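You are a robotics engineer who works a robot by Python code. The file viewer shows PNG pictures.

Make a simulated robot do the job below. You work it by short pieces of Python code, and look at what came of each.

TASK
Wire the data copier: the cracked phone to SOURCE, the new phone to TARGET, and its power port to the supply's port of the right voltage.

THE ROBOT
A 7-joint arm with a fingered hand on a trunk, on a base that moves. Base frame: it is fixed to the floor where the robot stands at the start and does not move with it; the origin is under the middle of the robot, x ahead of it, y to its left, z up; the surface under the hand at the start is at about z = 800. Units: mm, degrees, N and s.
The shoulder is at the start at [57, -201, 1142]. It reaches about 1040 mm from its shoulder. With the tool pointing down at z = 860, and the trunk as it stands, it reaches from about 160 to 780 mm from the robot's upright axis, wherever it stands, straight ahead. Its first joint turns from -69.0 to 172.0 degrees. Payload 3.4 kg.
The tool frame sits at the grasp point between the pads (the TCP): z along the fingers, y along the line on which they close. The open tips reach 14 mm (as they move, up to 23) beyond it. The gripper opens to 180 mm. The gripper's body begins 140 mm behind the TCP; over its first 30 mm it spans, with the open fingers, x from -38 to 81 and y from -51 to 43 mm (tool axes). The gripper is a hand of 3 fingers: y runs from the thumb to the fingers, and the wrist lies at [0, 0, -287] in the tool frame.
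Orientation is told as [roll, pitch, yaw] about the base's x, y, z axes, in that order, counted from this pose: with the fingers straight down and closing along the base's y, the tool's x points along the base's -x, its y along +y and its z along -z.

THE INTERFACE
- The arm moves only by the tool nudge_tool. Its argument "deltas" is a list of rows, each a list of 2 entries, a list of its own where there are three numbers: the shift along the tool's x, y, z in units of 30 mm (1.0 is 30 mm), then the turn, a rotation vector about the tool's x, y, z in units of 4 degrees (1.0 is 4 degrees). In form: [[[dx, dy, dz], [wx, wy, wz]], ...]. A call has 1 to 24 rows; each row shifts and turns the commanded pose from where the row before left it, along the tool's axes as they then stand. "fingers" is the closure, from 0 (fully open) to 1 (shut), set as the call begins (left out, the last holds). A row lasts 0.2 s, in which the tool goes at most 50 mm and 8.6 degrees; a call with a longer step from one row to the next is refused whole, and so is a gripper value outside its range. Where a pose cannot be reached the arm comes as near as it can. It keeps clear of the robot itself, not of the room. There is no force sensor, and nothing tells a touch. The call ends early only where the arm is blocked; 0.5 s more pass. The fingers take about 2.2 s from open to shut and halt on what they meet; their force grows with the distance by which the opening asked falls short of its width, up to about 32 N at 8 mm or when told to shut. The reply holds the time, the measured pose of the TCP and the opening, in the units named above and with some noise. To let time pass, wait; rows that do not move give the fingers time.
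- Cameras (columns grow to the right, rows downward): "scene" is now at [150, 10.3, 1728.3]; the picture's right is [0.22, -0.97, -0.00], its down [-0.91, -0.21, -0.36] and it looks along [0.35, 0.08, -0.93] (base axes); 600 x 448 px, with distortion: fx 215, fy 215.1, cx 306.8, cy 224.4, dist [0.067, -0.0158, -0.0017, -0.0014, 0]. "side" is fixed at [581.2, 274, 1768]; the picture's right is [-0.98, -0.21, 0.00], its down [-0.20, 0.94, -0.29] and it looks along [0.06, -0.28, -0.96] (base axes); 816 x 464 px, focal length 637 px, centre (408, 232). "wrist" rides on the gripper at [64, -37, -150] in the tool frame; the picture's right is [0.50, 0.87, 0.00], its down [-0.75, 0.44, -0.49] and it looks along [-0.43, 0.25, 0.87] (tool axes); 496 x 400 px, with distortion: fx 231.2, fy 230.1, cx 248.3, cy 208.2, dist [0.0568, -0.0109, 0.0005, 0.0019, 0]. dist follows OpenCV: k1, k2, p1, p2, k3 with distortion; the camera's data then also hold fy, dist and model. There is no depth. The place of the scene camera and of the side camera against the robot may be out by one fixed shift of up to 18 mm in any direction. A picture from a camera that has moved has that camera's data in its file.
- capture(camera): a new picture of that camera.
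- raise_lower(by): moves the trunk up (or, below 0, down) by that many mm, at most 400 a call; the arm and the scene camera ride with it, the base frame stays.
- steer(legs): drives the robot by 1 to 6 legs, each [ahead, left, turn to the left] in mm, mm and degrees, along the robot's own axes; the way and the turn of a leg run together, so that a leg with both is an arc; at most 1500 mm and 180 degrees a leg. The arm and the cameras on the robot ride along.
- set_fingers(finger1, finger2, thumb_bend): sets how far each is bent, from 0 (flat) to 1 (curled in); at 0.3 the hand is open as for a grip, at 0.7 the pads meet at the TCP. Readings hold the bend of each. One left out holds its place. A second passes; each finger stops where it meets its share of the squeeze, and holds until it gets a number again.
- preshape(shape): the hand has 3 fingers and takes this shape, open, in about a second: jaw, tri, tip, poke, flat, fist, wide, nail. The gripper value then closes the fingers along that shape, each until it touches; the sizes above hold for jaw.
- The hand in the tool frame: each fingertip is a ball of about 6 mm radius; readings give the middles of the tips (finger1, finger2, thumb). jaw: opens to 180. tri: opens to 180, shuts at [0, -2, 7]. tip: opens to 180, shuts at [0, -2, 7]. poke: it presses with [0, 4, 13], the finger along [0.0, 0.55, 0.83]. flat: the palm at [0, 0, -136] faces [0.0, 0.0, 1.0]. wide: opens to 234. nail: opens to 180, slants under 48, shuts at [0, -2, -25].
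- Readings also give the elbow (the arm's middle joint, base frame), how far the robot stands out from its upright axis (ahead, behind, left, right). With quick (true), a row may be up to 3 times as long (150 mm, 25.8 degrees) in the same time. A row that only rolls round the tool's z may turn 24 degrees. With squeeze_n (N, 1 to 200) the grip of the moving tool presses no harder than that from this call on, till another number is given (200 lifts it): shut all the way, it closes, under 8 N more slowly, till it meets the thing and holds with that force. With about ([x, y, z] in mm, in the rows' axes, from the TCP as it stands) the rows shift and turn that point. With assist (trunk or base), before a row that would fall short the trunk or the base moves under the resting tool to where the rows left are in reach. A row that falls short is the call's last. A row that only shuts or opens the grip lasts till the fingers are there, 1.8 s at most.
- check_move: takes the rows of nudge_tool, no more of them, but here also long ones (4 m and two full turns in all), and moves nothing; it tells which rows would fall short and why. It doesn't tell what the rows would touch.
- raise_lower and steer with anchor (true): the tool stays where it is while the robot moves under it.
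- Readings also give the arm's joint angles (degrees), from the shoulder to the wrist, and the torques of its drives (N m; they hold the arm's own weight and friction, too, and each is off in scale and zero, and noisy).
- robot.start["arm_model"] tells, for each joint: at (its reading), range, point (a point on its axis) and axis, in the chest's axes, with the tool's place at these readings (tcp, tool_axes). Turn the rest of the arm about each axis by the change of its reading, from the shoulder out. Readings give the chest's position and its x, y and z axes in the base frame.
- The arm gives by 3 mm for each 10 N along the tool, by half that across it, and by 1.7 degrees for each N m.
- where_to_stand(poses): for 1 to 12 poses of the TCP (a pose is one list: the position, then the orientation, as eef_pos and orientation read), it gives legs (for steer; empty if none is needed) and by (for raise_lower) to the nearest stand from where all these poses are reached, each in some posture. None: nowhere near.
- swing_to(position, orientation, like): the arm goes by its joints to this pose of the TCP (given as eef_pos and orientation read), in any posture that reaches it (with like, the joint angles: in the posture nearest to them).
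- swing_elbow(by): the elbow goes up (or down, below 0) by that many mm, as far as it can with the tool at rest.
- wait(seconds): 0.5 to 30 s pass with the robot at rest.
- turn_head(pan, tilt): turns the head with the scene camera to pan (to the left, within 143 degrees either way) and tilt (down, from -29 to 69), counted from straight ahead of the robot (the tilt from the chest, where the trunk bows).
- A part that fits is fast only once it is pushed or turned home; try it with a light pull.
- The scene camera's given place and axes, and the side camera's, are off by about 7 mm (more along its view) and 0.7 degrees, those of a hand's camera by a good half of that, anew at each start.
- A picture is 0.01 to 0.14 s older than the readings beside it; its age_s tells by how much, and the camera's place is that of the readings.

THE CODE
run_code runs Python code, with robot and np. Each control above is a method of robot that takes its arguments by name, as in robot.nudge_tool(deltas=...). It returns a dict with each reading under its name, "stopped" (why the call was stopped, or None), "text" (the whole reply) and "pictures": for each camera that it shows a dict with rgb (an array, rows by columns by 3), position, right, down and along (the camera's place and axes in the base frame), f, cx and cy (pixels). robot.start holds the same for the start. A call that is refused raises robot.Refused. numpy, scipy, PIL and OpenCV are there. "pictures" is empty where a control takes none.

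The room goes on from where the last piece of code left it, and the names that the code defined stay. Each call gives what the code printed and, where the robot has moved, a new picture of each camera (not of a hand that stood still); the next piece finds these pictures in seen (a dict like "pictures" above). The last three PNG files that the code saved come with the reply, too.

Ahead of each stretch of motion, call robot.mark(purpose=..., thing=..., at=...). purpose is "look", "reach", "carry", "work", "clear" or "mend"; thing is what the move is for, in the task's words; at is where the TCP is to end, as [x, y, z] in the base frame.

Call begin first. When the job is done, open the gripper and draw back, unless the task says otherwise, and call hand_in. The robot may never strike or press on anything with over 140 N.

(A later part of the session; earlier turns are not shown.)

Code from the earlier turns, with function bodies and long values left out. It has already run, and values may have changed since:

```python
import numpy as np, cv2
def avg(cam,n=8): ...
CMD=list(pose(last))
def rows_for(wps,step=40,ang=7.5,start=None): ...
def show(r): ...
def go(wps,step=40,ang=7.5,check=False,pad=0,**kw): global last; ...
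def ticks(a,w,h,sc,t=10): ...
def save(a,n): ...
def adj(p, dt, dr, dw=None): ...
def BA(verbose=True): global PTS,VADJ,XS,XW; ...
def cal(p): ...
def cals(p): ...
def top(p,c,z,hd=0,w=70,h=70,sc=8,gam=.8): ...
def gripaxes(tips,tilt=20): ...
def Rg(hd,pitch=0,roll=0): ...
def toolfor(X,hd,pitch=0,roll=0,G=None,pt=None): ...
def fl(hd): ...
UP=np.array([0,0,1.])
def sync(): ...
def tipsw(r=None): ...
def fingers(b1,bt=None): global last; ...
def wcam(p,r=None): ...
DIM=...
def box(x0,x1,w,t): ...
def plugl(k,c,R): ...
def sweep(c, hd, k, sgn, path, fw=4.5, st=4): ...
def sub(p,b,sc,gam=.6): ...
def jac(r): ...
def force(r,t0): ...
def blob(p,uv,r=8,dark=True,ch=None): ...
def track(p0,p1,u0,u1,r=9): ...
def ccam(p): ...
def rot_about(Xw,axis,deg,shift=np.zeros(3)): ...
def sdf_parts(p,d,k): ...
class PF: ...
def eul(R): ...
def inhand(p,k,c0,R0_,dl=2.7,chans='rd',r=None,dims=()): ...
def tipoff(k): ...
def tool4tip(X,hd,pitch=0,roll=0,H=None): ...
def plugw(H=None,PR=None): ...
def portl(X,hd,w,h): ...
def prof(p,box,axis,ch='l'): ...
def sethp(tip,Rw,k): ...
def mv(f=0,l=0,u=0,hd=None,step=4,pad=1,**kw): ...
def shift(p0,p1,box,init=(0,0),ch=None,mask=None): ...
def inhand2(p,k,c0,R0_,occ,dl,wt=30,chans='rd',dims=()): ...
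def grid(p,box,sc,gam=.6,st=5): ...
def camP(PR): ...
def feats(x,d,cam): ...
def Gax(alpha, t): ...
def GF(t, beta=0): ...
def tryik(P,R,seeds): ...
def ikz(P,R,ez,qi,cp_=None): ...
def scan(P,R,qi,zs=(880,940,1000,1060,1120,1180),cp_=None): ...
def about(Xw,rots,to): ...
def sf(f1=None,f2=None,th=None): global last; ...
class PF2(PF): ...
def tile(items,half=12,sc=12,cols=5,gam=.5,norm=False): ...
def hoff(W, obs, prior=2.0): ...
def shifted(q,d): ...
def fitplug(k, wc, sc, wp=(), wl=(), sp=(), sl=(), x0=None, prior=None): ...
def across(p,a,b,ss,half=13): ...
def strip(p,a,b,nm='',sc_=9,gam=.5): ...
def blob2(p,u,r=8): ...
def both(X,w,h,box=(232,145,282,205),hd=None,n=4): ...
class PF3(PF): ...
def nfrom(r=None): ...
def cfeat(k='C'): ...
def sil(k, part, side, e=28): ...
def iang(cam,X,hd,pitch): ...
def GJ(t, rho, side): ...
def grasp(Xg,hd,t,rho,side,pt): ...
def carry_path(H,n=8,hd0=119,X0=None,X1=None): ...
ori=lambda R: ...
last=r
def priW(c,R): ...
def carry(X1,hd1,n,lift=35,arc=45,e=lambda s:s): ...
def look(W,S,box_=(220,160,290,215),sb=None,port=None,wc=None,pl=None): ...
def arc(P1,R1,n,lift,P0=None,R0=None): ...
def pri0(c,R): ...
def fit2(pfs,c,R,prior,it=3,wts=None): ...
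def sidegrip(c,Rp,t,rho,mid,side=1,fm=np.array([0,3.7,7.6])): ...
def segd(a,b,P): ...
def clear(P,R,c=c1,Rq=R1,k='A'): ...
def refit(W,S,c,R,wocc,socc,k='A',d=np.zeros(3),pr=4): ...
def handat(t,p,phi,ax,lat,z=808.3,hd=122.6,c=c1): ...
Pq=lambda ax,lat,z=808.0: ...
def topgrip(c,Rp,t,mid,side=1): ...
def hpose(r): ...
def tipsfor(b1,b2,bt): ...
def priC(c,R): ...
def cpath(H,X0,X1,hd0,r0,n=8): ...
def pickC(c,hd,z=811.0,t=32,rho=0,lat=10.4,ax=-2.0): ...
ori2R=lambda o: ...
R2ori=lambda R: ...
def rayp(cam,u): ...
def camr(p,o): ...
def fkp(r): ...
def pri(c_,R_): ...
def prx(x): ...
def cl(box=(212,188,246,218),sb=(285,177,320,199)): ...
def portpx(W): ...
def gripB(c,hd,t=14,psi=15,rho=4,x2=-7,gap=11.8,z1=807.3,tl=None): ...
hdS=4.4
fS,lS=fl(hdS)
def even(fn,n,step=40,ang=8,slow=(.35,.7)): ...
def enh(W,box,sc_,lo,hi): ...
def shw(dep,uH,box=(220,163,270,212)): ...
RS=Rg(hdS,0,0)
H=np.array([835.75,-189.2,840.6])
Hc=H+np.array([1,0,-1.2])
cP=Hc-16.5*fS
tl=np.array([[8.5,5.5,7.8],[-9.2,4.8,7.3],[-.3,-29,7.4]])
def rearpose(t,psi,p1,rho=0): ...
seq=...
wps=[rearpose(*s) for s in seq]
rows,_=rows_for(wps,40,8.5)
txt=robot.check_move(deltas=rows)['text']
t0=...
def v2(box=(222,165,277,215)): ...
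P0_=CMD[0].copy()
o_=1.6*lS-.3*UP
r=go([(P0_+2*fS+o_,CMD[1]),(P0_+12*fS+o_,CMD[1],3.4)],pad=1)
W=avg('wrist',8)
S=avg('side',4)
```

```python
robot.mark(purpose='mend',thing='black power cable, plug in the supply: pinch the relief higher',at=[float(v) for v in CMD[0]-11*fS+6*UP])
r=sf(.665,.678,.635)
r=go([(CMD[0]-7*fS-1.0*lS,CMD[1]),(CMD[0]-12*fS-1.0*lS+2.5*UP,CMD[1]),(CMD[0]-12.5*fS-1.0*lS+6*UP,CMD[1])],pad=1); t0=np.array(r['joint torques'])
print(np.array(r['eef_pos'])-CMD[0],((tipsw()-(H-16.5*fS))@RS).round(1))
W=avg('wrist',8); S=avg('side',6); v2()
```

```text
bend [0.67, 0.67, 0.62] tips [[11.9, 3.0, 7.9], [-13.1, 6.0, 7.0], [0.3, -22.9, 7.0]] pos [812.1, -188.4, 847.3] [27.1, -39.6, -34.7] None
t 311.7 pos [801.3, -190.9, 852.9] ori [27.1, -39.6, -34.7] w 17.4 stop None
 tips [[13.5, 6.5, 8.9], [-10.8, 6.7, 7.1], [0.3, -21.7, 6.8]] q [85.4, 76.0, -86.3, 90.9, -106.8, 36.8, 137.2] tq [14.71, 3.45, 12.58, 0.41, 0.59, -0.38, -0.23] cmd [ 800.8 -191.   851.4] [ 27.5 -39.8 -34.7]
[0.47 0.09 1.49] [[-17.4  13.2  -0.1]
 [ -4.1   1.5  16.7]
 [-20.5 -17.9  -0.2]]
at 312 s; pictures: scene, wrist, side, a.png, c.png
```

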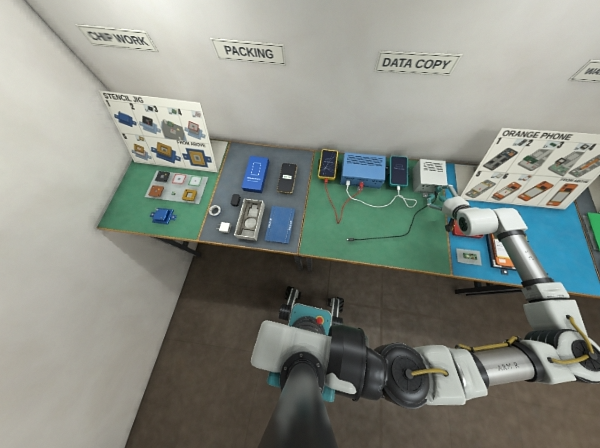

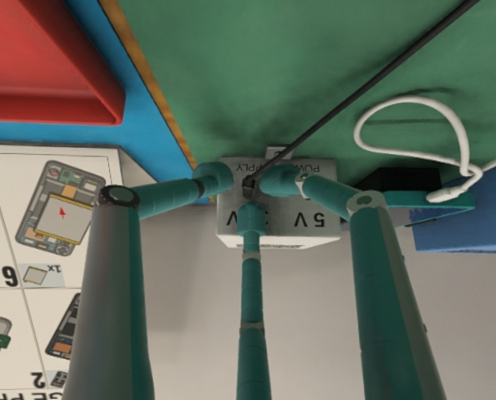

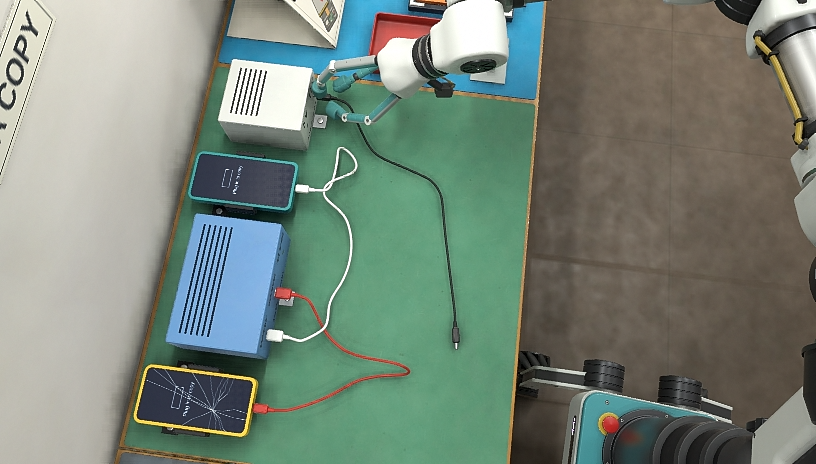

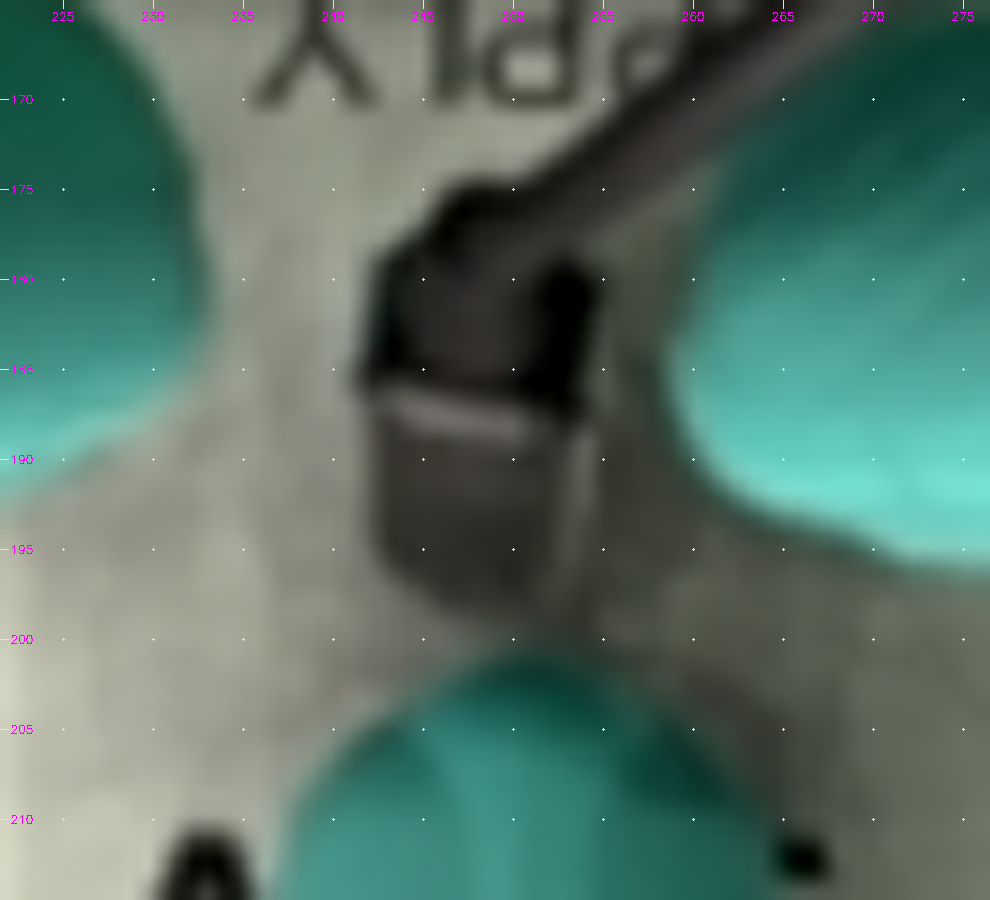

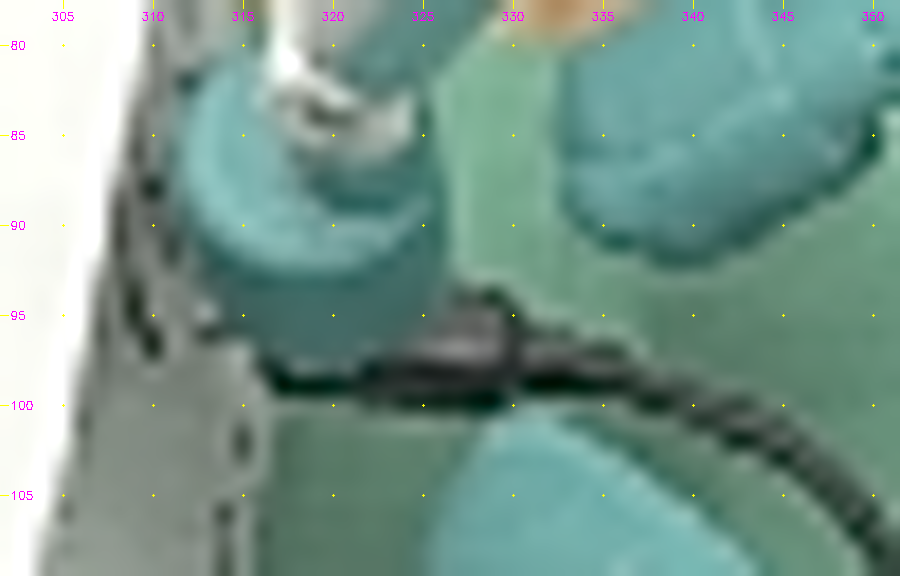

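```python
import inspect
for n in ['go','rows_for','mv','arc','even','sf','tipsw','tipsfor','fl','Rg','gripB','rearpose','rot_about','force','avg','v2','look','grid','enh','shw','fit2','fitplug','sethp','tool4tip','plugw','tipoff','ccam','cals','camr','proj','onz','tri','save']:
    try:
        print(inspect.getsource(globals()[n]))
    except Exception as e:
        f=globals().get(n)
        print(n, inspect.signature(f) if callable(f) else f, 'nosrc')
print(CMD)
```

```text
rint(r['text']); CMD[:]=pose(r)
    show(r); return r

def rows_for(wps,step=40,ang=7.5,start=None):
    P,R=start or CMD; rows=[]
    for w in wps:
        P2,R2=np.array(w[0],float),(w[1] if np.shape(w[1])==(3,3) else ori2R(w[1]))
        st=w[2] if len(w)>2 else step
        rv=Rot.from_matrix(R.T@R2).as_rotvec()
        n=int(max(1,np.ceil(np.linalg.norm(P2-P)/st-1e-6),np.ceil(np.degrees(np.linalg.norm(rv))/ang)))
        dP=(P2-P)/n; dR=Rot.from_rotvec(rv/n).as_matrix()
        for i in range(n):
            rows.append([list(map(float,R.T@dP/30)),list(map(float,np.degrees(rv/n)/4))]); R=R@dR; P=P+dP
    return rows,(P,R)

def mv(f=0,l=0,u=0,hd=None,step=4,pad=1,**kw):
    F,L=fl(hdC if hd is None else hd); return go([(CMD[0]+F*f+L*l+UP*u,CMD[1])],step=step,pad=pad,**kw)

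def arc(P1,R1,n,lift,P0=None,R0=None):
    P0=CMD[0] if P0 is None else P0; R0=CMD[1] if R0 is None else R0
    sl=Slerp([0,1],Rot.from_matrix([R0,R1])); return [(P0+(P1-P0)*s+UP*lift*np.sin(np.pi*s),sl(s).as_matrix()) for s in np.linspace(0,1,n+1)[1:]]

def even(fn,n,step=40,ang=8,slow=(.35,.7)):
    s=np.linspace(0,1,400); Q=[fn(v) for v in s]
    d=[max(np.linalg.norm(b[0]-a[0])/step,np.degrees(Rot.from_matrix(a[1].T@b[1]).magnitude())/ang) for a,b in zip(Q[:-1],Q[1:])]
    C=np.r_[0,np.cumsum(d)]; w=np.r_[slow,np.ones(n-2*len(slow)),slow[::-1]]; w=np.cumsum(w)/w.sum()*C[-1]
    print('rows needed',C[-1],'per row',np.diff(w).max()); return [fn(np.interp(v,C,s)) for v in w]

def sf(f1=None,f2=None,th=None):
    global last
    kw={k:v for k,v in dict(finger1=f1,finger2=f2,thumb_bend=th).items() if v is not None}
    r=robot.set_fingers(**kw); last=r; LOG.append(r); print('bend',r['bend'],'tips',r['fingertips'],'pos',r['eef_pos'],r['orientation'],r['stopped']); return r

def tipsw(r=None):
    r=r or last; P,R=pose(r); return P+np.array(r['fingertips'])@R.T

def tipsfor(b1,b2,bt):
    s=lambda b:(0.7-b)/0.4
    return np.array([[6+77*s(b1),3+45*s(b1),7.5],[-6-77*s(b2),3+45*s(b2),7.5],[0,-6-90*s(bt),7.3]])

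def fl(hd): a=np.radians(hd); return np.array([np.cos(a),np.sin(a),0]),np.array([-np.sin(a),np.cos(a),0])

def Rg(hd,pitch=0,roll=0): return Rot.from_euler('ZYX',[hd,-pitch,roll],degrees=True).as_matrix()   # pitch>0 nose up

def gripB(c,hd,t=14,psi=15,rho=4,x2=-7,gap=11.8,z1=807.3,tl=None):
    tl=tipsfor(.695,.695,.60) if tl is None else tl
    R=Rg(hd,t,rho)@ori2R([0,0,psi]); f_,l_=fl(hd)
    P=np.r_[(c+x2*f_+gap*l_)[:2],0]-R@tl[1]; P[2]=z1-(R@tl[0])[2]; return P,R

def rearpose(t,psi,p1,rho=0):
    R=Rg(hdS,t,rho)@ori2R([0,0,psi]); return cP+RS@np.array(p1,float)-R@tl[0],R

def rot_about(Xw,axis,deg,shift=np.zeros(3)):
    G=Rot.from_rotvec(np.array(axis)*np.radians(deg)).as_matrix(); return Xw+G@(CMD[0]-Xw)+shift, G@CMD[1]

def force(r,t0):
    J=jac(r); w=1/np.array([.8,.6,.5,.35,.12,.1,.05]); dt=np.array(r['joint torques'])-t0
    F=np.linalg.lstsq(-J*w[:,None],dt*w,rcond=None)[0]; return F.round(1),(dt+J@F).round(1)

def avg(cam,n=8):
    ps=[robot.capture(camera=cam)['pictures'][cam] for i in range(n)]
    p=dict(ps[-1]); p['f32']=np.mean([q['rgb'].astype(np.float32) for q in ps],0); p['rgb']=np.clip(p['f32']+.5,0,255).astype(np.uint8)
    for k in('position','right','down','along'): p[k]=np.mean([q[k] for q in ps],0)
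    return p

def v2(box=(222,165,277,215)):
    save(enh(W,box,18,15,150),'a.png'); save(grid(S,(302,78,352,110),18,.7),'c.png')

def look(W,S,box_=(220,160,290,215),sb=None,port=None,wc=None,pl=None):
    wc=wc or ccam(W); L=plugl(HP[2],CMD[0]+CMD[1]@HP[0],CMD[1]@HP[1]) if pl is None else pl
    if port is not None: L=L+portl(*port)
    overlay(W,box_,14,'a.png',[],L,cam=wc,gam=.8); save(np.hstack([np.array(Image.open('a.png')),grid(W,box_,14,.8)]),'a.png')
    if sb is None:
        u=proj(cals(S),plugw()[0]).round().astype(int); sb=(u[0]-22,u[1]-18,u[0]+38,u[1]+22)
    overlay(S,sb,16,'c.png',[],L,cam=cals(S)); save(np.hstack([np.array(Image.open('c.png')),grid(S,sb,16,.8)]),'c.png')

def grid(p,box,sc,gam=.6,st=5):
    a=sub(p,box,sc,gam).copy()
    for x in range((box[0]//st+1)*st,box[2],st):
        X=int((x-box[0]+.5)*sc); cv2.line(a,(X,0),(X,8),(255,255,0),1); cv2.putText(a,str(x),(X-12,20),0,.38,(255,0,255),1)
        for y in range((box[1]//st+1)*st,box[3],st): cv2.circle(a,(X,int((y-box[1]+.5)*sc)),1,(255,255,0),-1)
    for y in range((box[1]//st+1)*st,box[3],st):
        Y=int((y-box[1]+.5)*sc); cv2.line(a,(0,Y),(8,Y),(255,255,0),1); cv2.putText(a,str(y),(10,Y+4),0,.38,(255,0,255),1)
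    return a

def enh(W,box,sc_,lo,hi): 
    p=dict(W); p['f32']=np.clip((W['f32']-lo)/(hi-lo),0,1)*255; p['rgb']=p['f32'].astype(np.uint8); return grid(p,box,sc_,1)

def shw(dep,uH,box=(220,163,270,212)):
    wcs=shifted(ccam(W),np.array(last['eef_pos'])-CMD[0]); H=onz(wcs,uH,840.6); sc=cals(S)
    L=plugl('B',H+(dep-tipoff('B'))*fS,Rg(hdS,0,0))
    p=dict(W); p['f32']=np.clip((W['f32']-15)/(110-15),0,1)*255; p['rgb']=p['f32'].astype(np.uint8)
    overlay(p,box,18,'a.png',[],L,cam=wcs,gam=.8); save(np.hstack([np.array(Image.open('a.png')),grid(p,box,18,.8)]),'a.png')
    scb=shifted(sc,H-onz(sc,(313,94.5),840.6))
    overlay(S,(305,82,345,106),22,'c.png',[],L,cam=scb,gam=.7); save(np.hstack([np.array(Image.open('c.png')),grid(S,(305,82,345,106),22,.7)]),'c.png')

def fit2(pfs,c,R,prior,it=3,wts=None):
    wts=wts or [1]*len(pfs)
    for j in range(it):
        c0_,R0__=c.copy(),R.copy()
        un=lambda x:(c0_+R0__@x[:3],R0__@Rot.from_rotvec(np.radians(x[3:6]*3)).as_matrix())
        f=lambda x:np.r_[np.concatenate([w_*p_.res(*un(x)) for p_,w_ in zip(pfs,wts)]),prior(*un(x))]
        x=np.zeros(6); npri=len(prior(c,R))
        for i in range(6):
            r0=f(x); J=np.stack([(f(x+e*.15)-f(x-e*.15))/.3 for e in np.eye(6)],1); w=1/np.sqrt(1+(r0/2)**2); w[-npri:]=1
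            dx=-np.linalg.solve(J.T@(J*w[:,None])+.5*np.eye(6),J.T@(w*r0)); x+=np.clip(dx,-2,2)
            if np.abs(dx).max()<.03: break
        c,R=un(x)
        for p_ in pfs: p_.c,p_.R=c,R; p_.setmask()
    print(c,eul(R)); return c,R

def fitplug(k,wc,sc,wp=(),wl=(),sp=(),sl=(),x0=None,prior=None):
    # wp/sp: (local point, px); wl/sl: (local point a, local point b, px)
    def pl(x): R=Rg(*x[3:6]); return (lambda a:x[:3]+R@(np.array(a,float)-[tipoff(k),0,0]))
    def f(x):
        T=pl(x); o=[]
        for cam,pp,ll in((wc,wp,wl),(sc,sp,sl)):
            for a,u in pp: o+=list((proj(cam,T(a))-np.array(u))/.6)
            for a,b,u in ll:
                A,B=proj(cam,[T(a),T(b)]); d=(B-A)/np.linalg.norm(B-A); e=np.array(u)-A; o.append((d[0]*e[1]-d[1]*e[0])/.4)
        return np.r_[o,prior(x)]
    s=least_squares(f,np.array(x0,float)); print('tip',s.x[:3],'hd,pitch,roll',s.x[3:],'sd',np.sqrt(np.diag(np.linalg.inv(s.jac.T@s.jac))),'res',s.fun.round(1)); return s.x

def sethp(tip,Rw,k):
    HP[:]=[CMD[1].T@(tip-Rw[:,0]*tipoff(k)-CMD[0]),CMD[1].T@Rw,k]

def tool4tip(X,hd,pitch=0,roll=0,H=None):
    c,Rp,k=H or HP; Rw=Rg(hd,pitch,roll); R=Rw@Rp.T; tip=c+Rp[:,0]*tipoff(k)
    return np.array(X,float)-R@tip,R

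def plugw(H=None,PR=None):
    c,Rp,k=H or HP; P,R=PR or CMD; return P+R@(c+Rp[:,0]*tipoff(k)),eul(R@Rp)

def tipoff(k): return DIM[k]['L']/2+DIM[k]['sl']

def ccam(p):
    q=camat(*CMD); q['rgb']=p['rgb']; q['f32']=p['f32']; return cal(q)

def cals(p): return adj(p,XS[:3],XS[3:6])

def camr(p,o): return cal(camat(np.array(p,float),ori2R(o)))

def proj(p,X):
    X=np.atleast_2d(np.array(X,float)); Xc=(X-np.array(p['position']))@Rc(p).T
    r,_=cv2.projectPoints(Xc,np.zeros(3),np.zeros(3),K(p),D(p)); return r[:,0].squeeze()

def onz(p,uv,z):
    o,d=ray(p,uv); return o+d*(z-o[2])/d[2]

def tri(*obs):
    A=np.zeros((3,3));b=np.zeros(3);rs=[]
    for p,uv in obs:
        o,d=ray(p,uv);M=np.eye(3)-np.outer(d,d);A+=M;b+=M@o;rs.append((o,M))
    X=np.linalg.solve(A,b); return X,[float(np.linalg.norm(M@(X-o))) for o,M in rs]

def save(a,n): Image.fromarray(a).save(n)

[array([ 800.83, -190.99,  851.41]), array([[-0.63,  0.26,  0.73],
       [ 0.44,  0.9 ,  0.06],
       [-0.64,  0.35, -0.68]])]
at 312 s; pictures: none, as the robot has not moved
```

```python
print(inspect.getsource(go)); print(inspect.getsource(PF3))
W=avg('wrist'); S=avg('side')
v2()
save(cv2.resize(W['rgb'],None,fx=2,fy=2,interpolation=cv2.INTER_CUBIC),'b.png')
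print(last['eef_pos'],last['orientation'],last['bend'],last['fingertips'])
print((tipsw()-(H-16.5*fS))@RS)
```

```text
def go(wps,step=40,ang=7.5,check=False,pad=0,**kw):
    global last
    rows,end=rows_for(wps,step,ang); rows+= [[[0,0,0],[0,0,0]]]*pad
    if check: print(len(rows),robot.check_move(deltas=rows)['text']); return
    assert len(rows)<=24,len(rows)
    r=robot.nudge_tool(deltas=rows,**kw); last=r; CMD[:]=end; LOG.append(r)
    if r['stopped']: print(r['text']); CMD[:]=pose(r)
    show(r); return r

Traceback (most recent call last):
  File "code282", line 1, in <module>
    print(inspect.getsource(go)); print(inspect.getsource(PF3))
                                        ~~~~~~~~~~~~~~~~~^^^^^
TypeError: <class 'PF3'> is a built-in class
at 312 s; pictures: none, as the robot has not moved
```

```python
W=avg('wrist'); S=avg('side')
v2()
save(cv2.resize(W['rgb'],None,fx=2,fy=2,interpolation=cv2.INTER_CUBIC),'b.png')
print(last['eef_pos'],last['orientation'],last['bend'],last['fingertips'])
print((tipsw()-(H-16.5*fS))@RS)
```

```text
[801.3, -190.9, 852.9] [27.1, -39.6, -34.7] [0.66, 0.67, 0.62] [[13.5, 6.5, 8.9], [-10.8, 6.7, 7.1], [0.3, -21.7, 6.8]]
[[-17.39  13.15  -0.13]
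 [ -4.1    1.52  16.67]
 [-20.5  -17.9   -0.17]]
at 312 s; pictures: a.png, c.png, b.png
```

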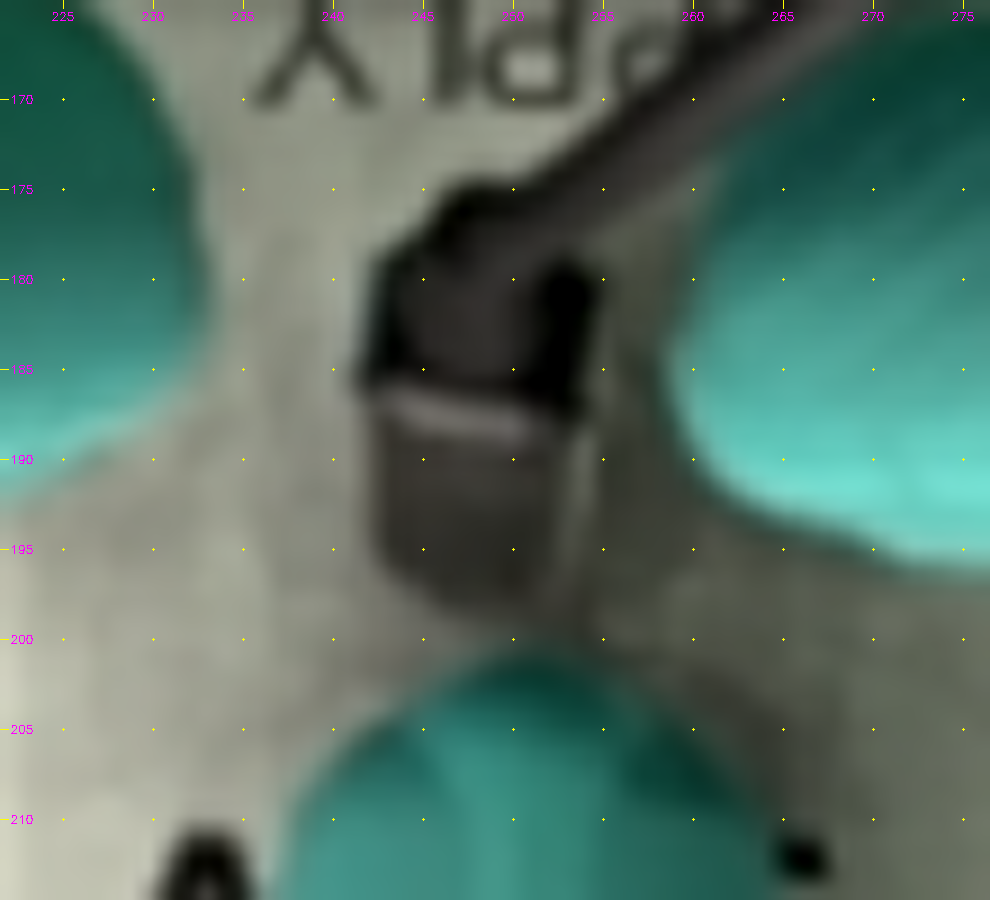

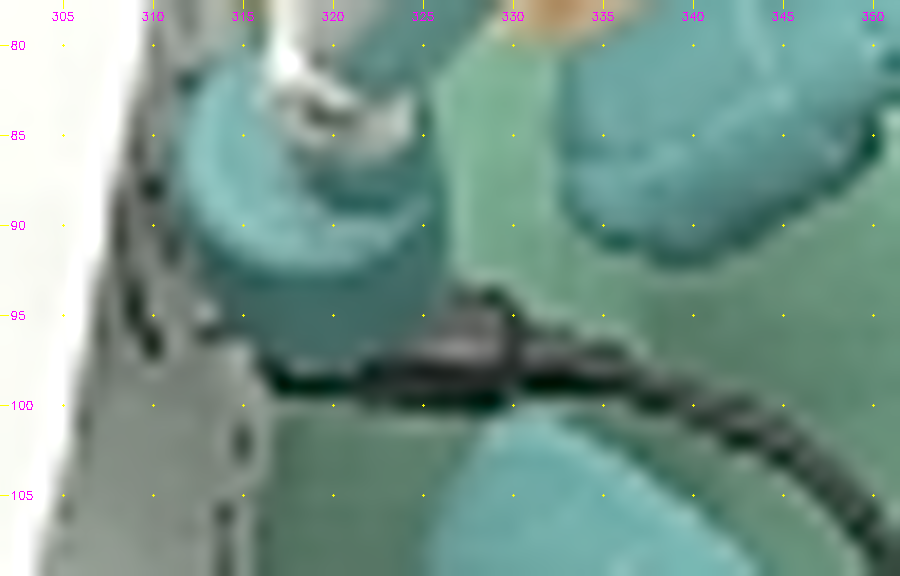

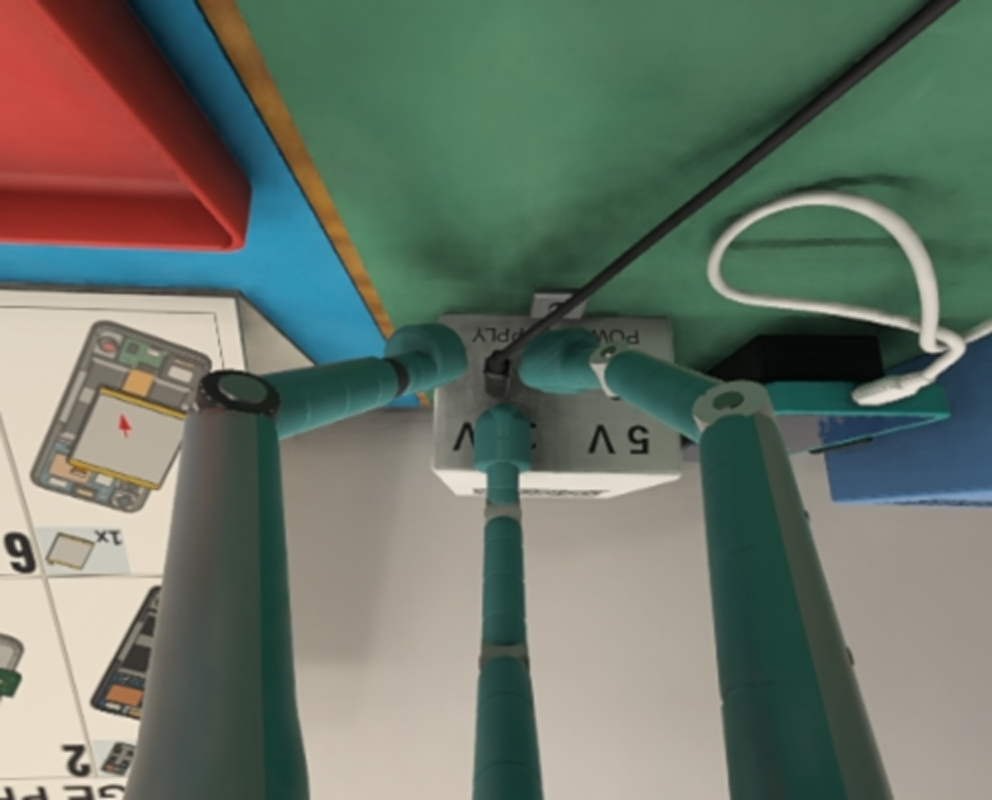

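```python
robot.mark(purpose="reach",thing="power plug at the supply's 12 V port",at=list(map(float,CMD[0]-1.5*fS)))
mv(f=-1.5,hd=hdS,pad=0)
r=sf(.703,.675,.70)
print((tipsw()-(H-16.5*fS))@RS, force(r,t0))
W=avg('wrist'); S=avg('side'); v2()
```

```text
t 312.3 pos [799.1, -192.0, 853.0] ori [27.2, -39.6, -34.7] w 17.5 stop None
 tips [[13.5, 6.5, 8.9], [-10.8, 6.7, 7.1], [0.3, -21.7, 6.8]] q [85.4, 76.2, -86.3, 91.2, -106.9, 36.8, 137.3] tq [13.85, 3.62, 12.48, 0.34, 0.64, -0.42, -0.22] cmd [ 799.3 -191.1  851.4] [ 27.5 -39.8 -34.7]
bend [0.7, 0.67, 0.7] tips [[5.9, 2.9, 8.0], [-10.8, 6.7, 7.1], [0.4, -6.0, 7.4]] pos [797.5, -190.5, 853.1] [27.3, -39.8, -34.9] None
[[-18.43   7.     4.28]
 [ -7.88   2.2   16.93]
 [-18.58  -3.45   5.08]] (array([-7.9, -0.7,  1.5]), array([-0.7,  0.4, -0.2, -0.2,  0.1, -0. ,  0. ]))
at 314 s; pictures: scene, wrist, side, a.png, c.png
```

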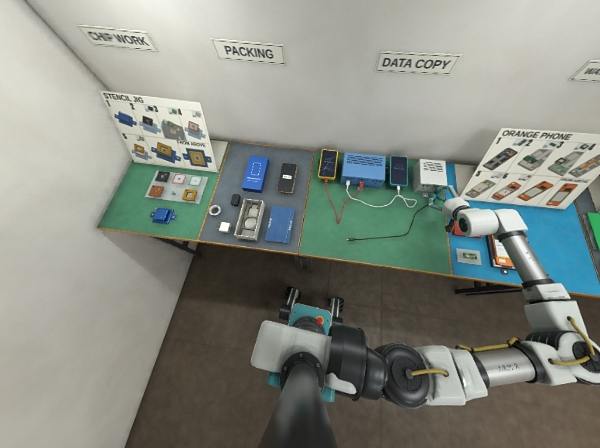

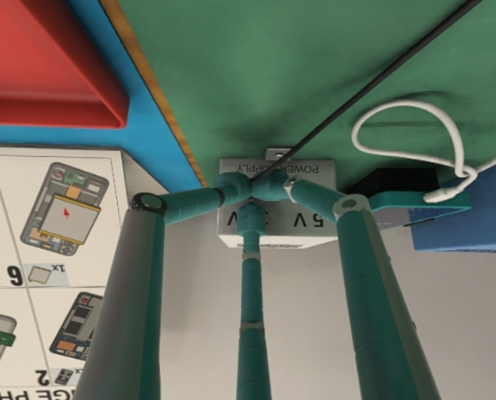

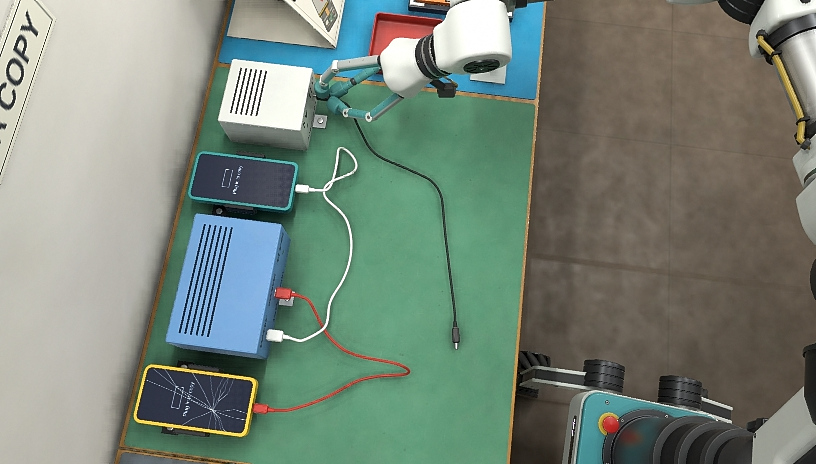

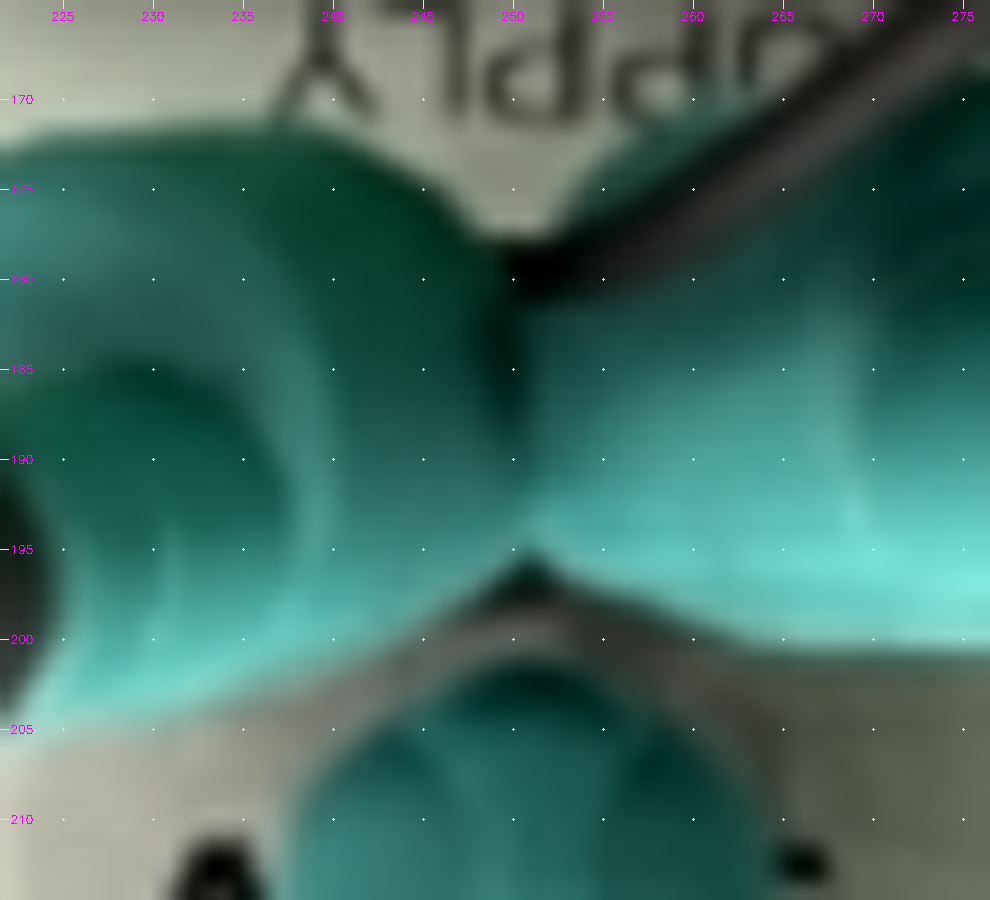

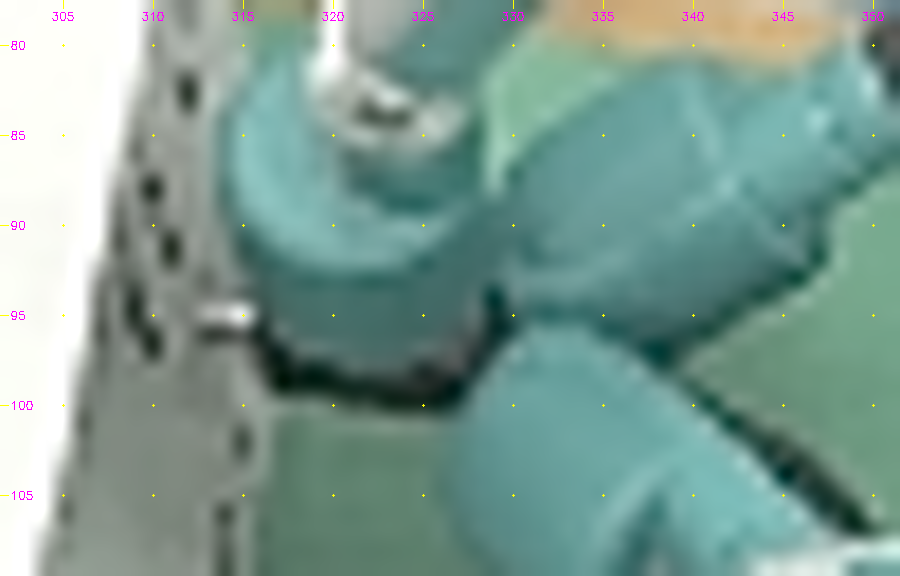

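```python
robot.mark(purpose="work",thing="push the power plug home in the supply's 12 V port",at=list(map(float,CMD[0]+10*fS)))
r=mv(f=5,u=0.3,hd=hdS,step=2,pad=1)
print((tipsw()-(H-16.5*fS))@RS, force(r,t0))
W=avg('wrist'); S=avg('side'); v2()
```

```text
t 315.5 pos [798.6, -193.2, 853.8] ori [27.1, -39.7, -35.0] w 0.0 stop None
 tips [[6.0, 1.9, 8.0], [-10.8, 6.7, 7.1], [-0.4, -8.7, 9.1]] q [85.3, 76.0, -86.2, 91.0, -107.1, 37.2, 137.7] tq [16.59, -2.16, 14.66, -0.12, 0.44, -2.42, -0.26] cmd [ 804.3 -190.7  851.7] [ 27.5 -39.8 -34.7]
[[-17.94   3.38   4.55]
 [ -6.97  -0.63  17.58]
 [-16.94  -9.01   4.17]] (array([-13.6,  -2.7,   3.2]), array([ 0.2, -0.5,  0.3, -0.2,  0. ,  0. , -0. ]))
at 315 s; pictures: scene, wrist, side, a.png, c.png
```

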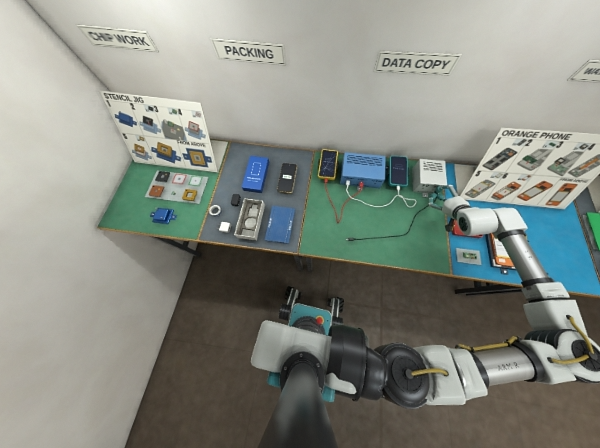

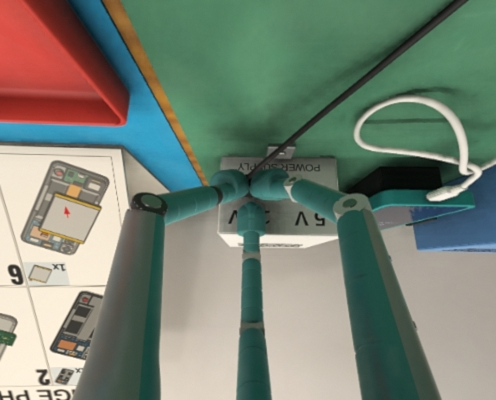

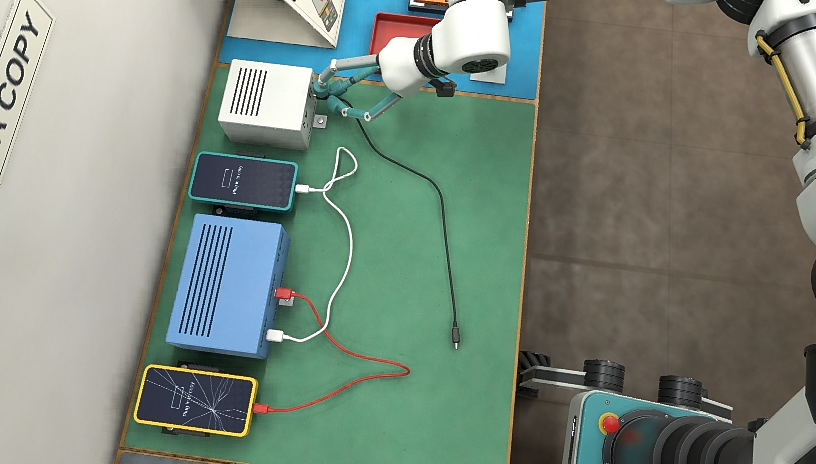

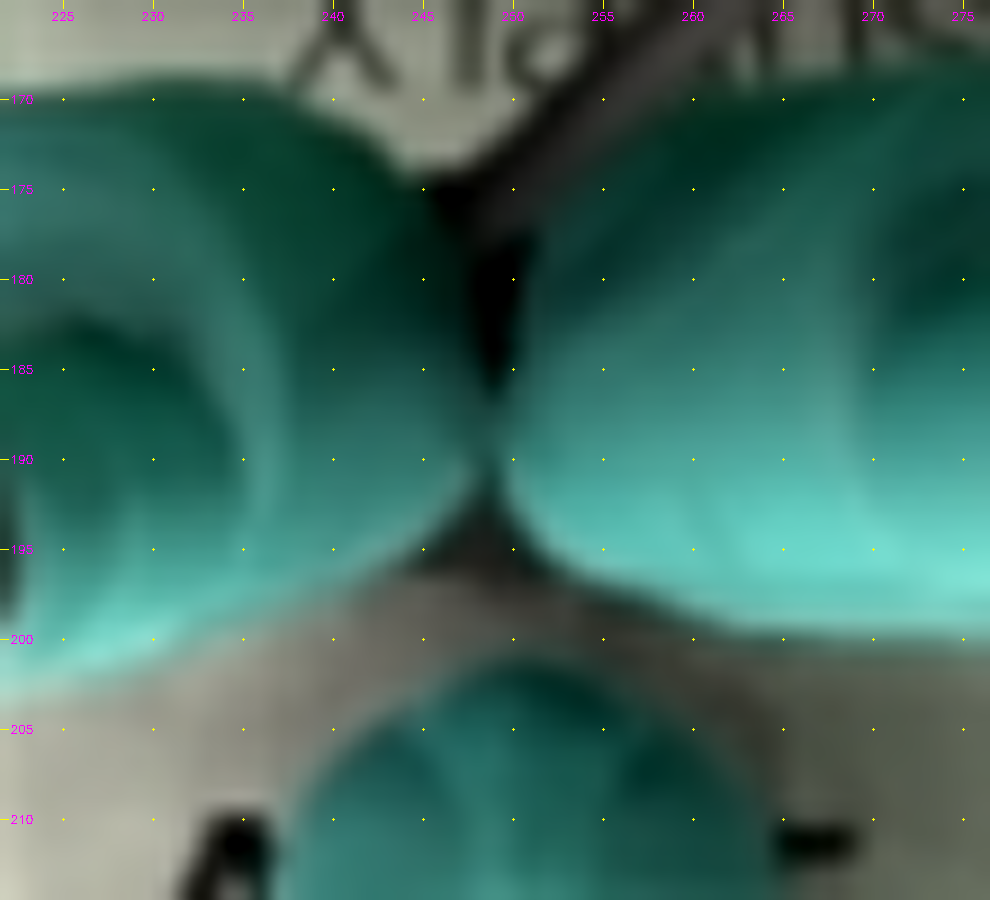

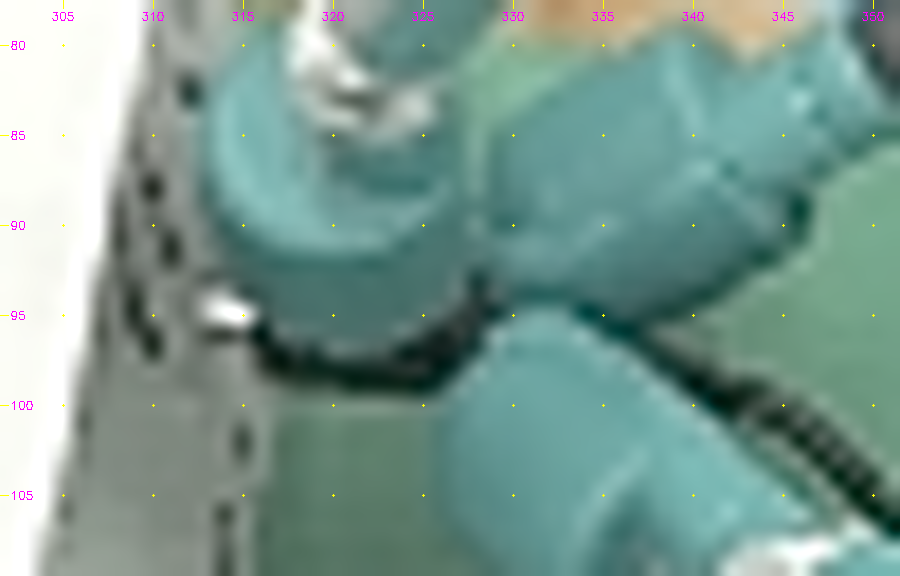

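```python
r=go([(CMD[0]+2.8*lS+0.5*fS,CMD[1]),(CMD[0]+3.5*lS+3*fS,CMD[1])],step=2,pad=1)
print((tipsw()-(H-16.5*fS))@RS, force(r,t0))
W=avg('wrist'); S=avg('side'); v2()
```

```text
t 317.2 pos [799.7, -191.4, 854.4] ori [26.9, -39.6, -35.1] w 0.0 stop None
 tips [[4.3, 3.5, 7.0], [-10.8, 6.7, 7.1], [-0.4, -10.2, 8.7]] q [85.4, 75.5, -86.1, 90.9, -107.8, 37.7, 138.5] tq [17.16, -4.1, 15.29, 0.24, 0.43, -3.19, -0.28] cmd [ 807.  -187.   851.7] [ 27.5 -39.8 -34.7]
[[-15.88   5.64   7.47]
 [ -5.72   1.03  18.14]
 [-16.57  -8.62   4.52]] (array([-17.9,  -4.2,   4.1]), array([ 0.1, -0.4,  0.3, -0.1,  0. ,  0. , -0.1]))
at 317 s; pictures: scene, wrist, side, a.png, c.png
```

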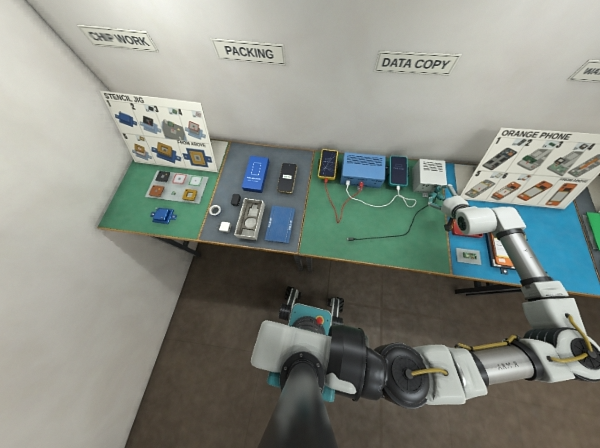

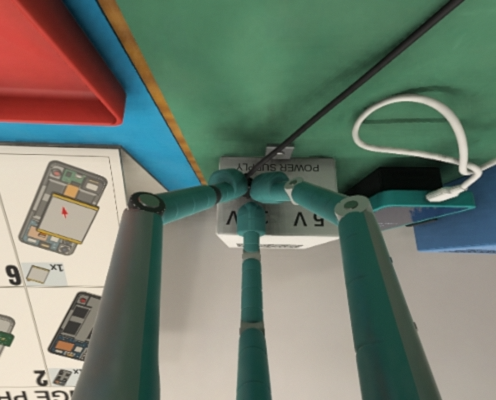

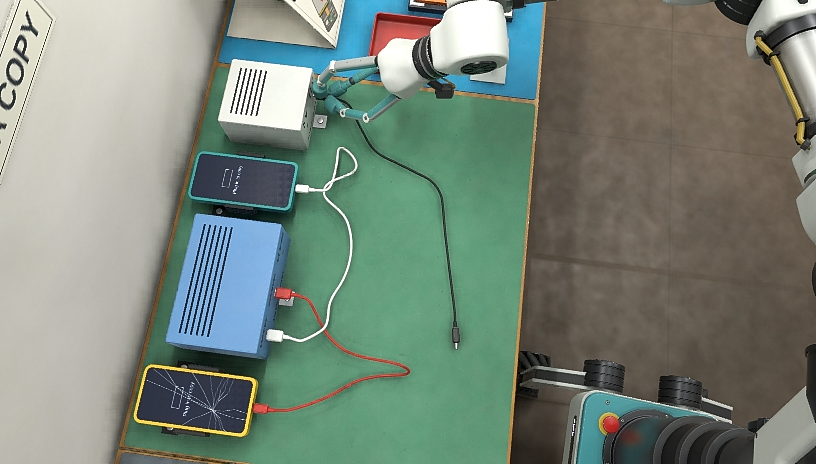

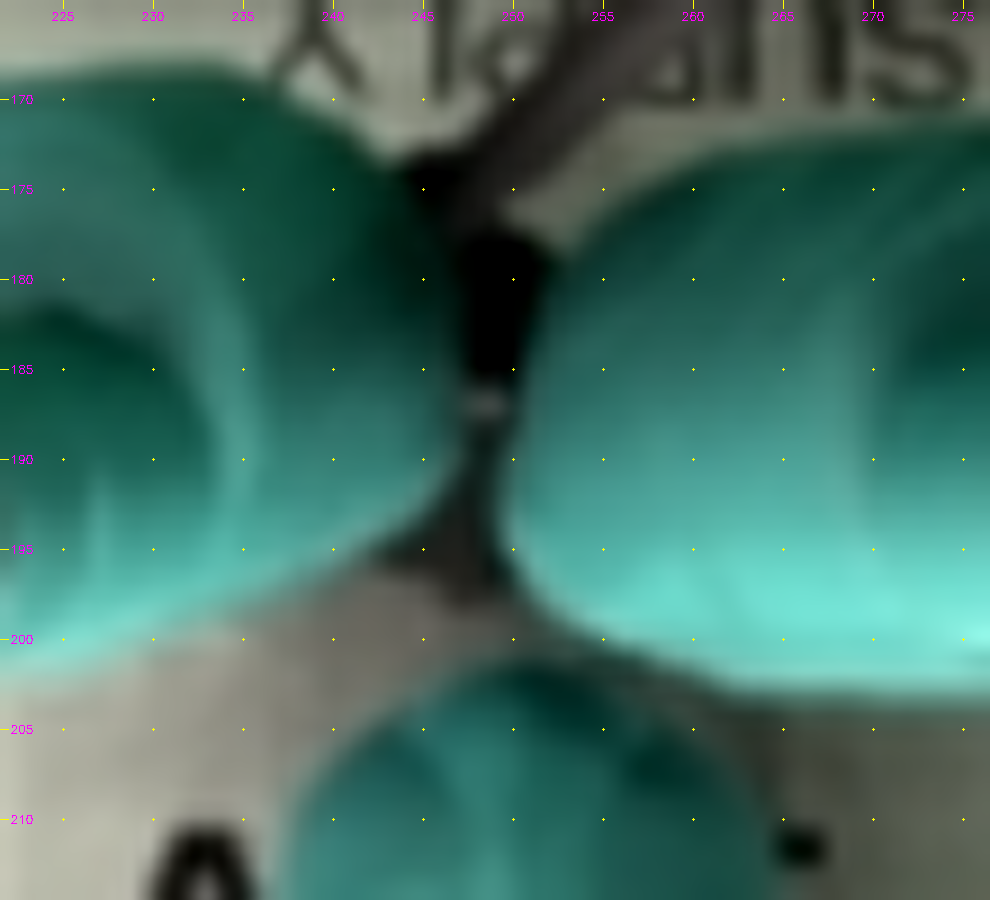

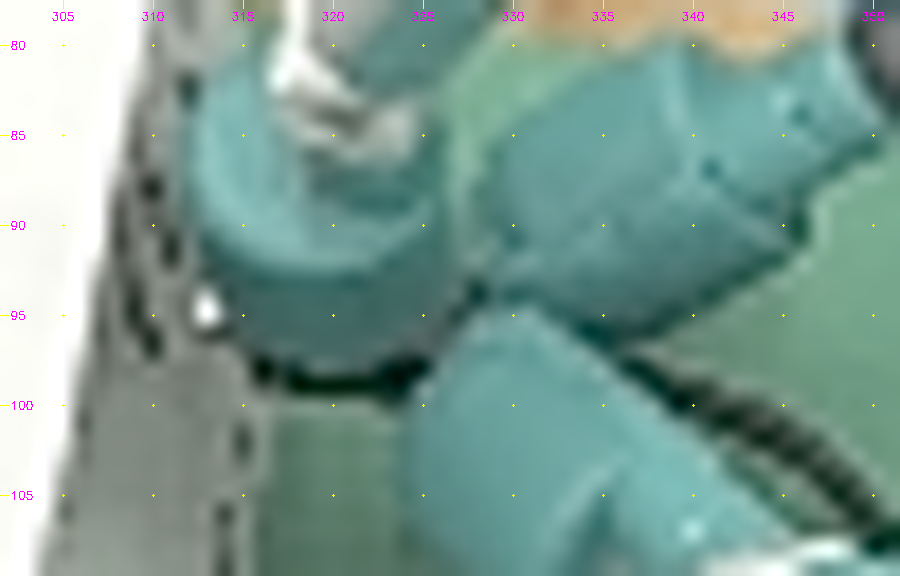

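```python
r=mv(f=0.3,l=2,u=1.8,hd=hdS,step=1.5,pad=1)
print((tipsw()-(H-16.5*fS))@RS, force(r,t0))
W=avg('wrist'); S=avg('side'); v2()
```

```text
t 318.1 pos [801.3, -188.5, 855.3] ori [27.1, -39.6, -35.1] w 1.2 stop None
 tips [[5.3, 3.3, 8.0], [-10.8, 6.7, 7.1], [0.1, -11.4, 10.1]] q [89.8, 75.5, -90.5, 91.3, -107.4, 37.3, 139.4] tq [16.78, -5.0, 14.45, 0.36, 0.49, -2.89, -0.29] cmd [ 807.2 -185.   853.5] [ 27.5 -39.8 -34.7]
[[-14.     8.74   6.99]
 [ -3.91   3.82  19.07]
 [-14.41  -6.64   3.71]] (array([-18. ,  -4.9,   5.8]), array([ 0.9, -0.9,  0.3, -0.2,  0. ,  0.1, -0.1]))
at 318 s; pictures: scene, wrist, side, a.png, c.png
```

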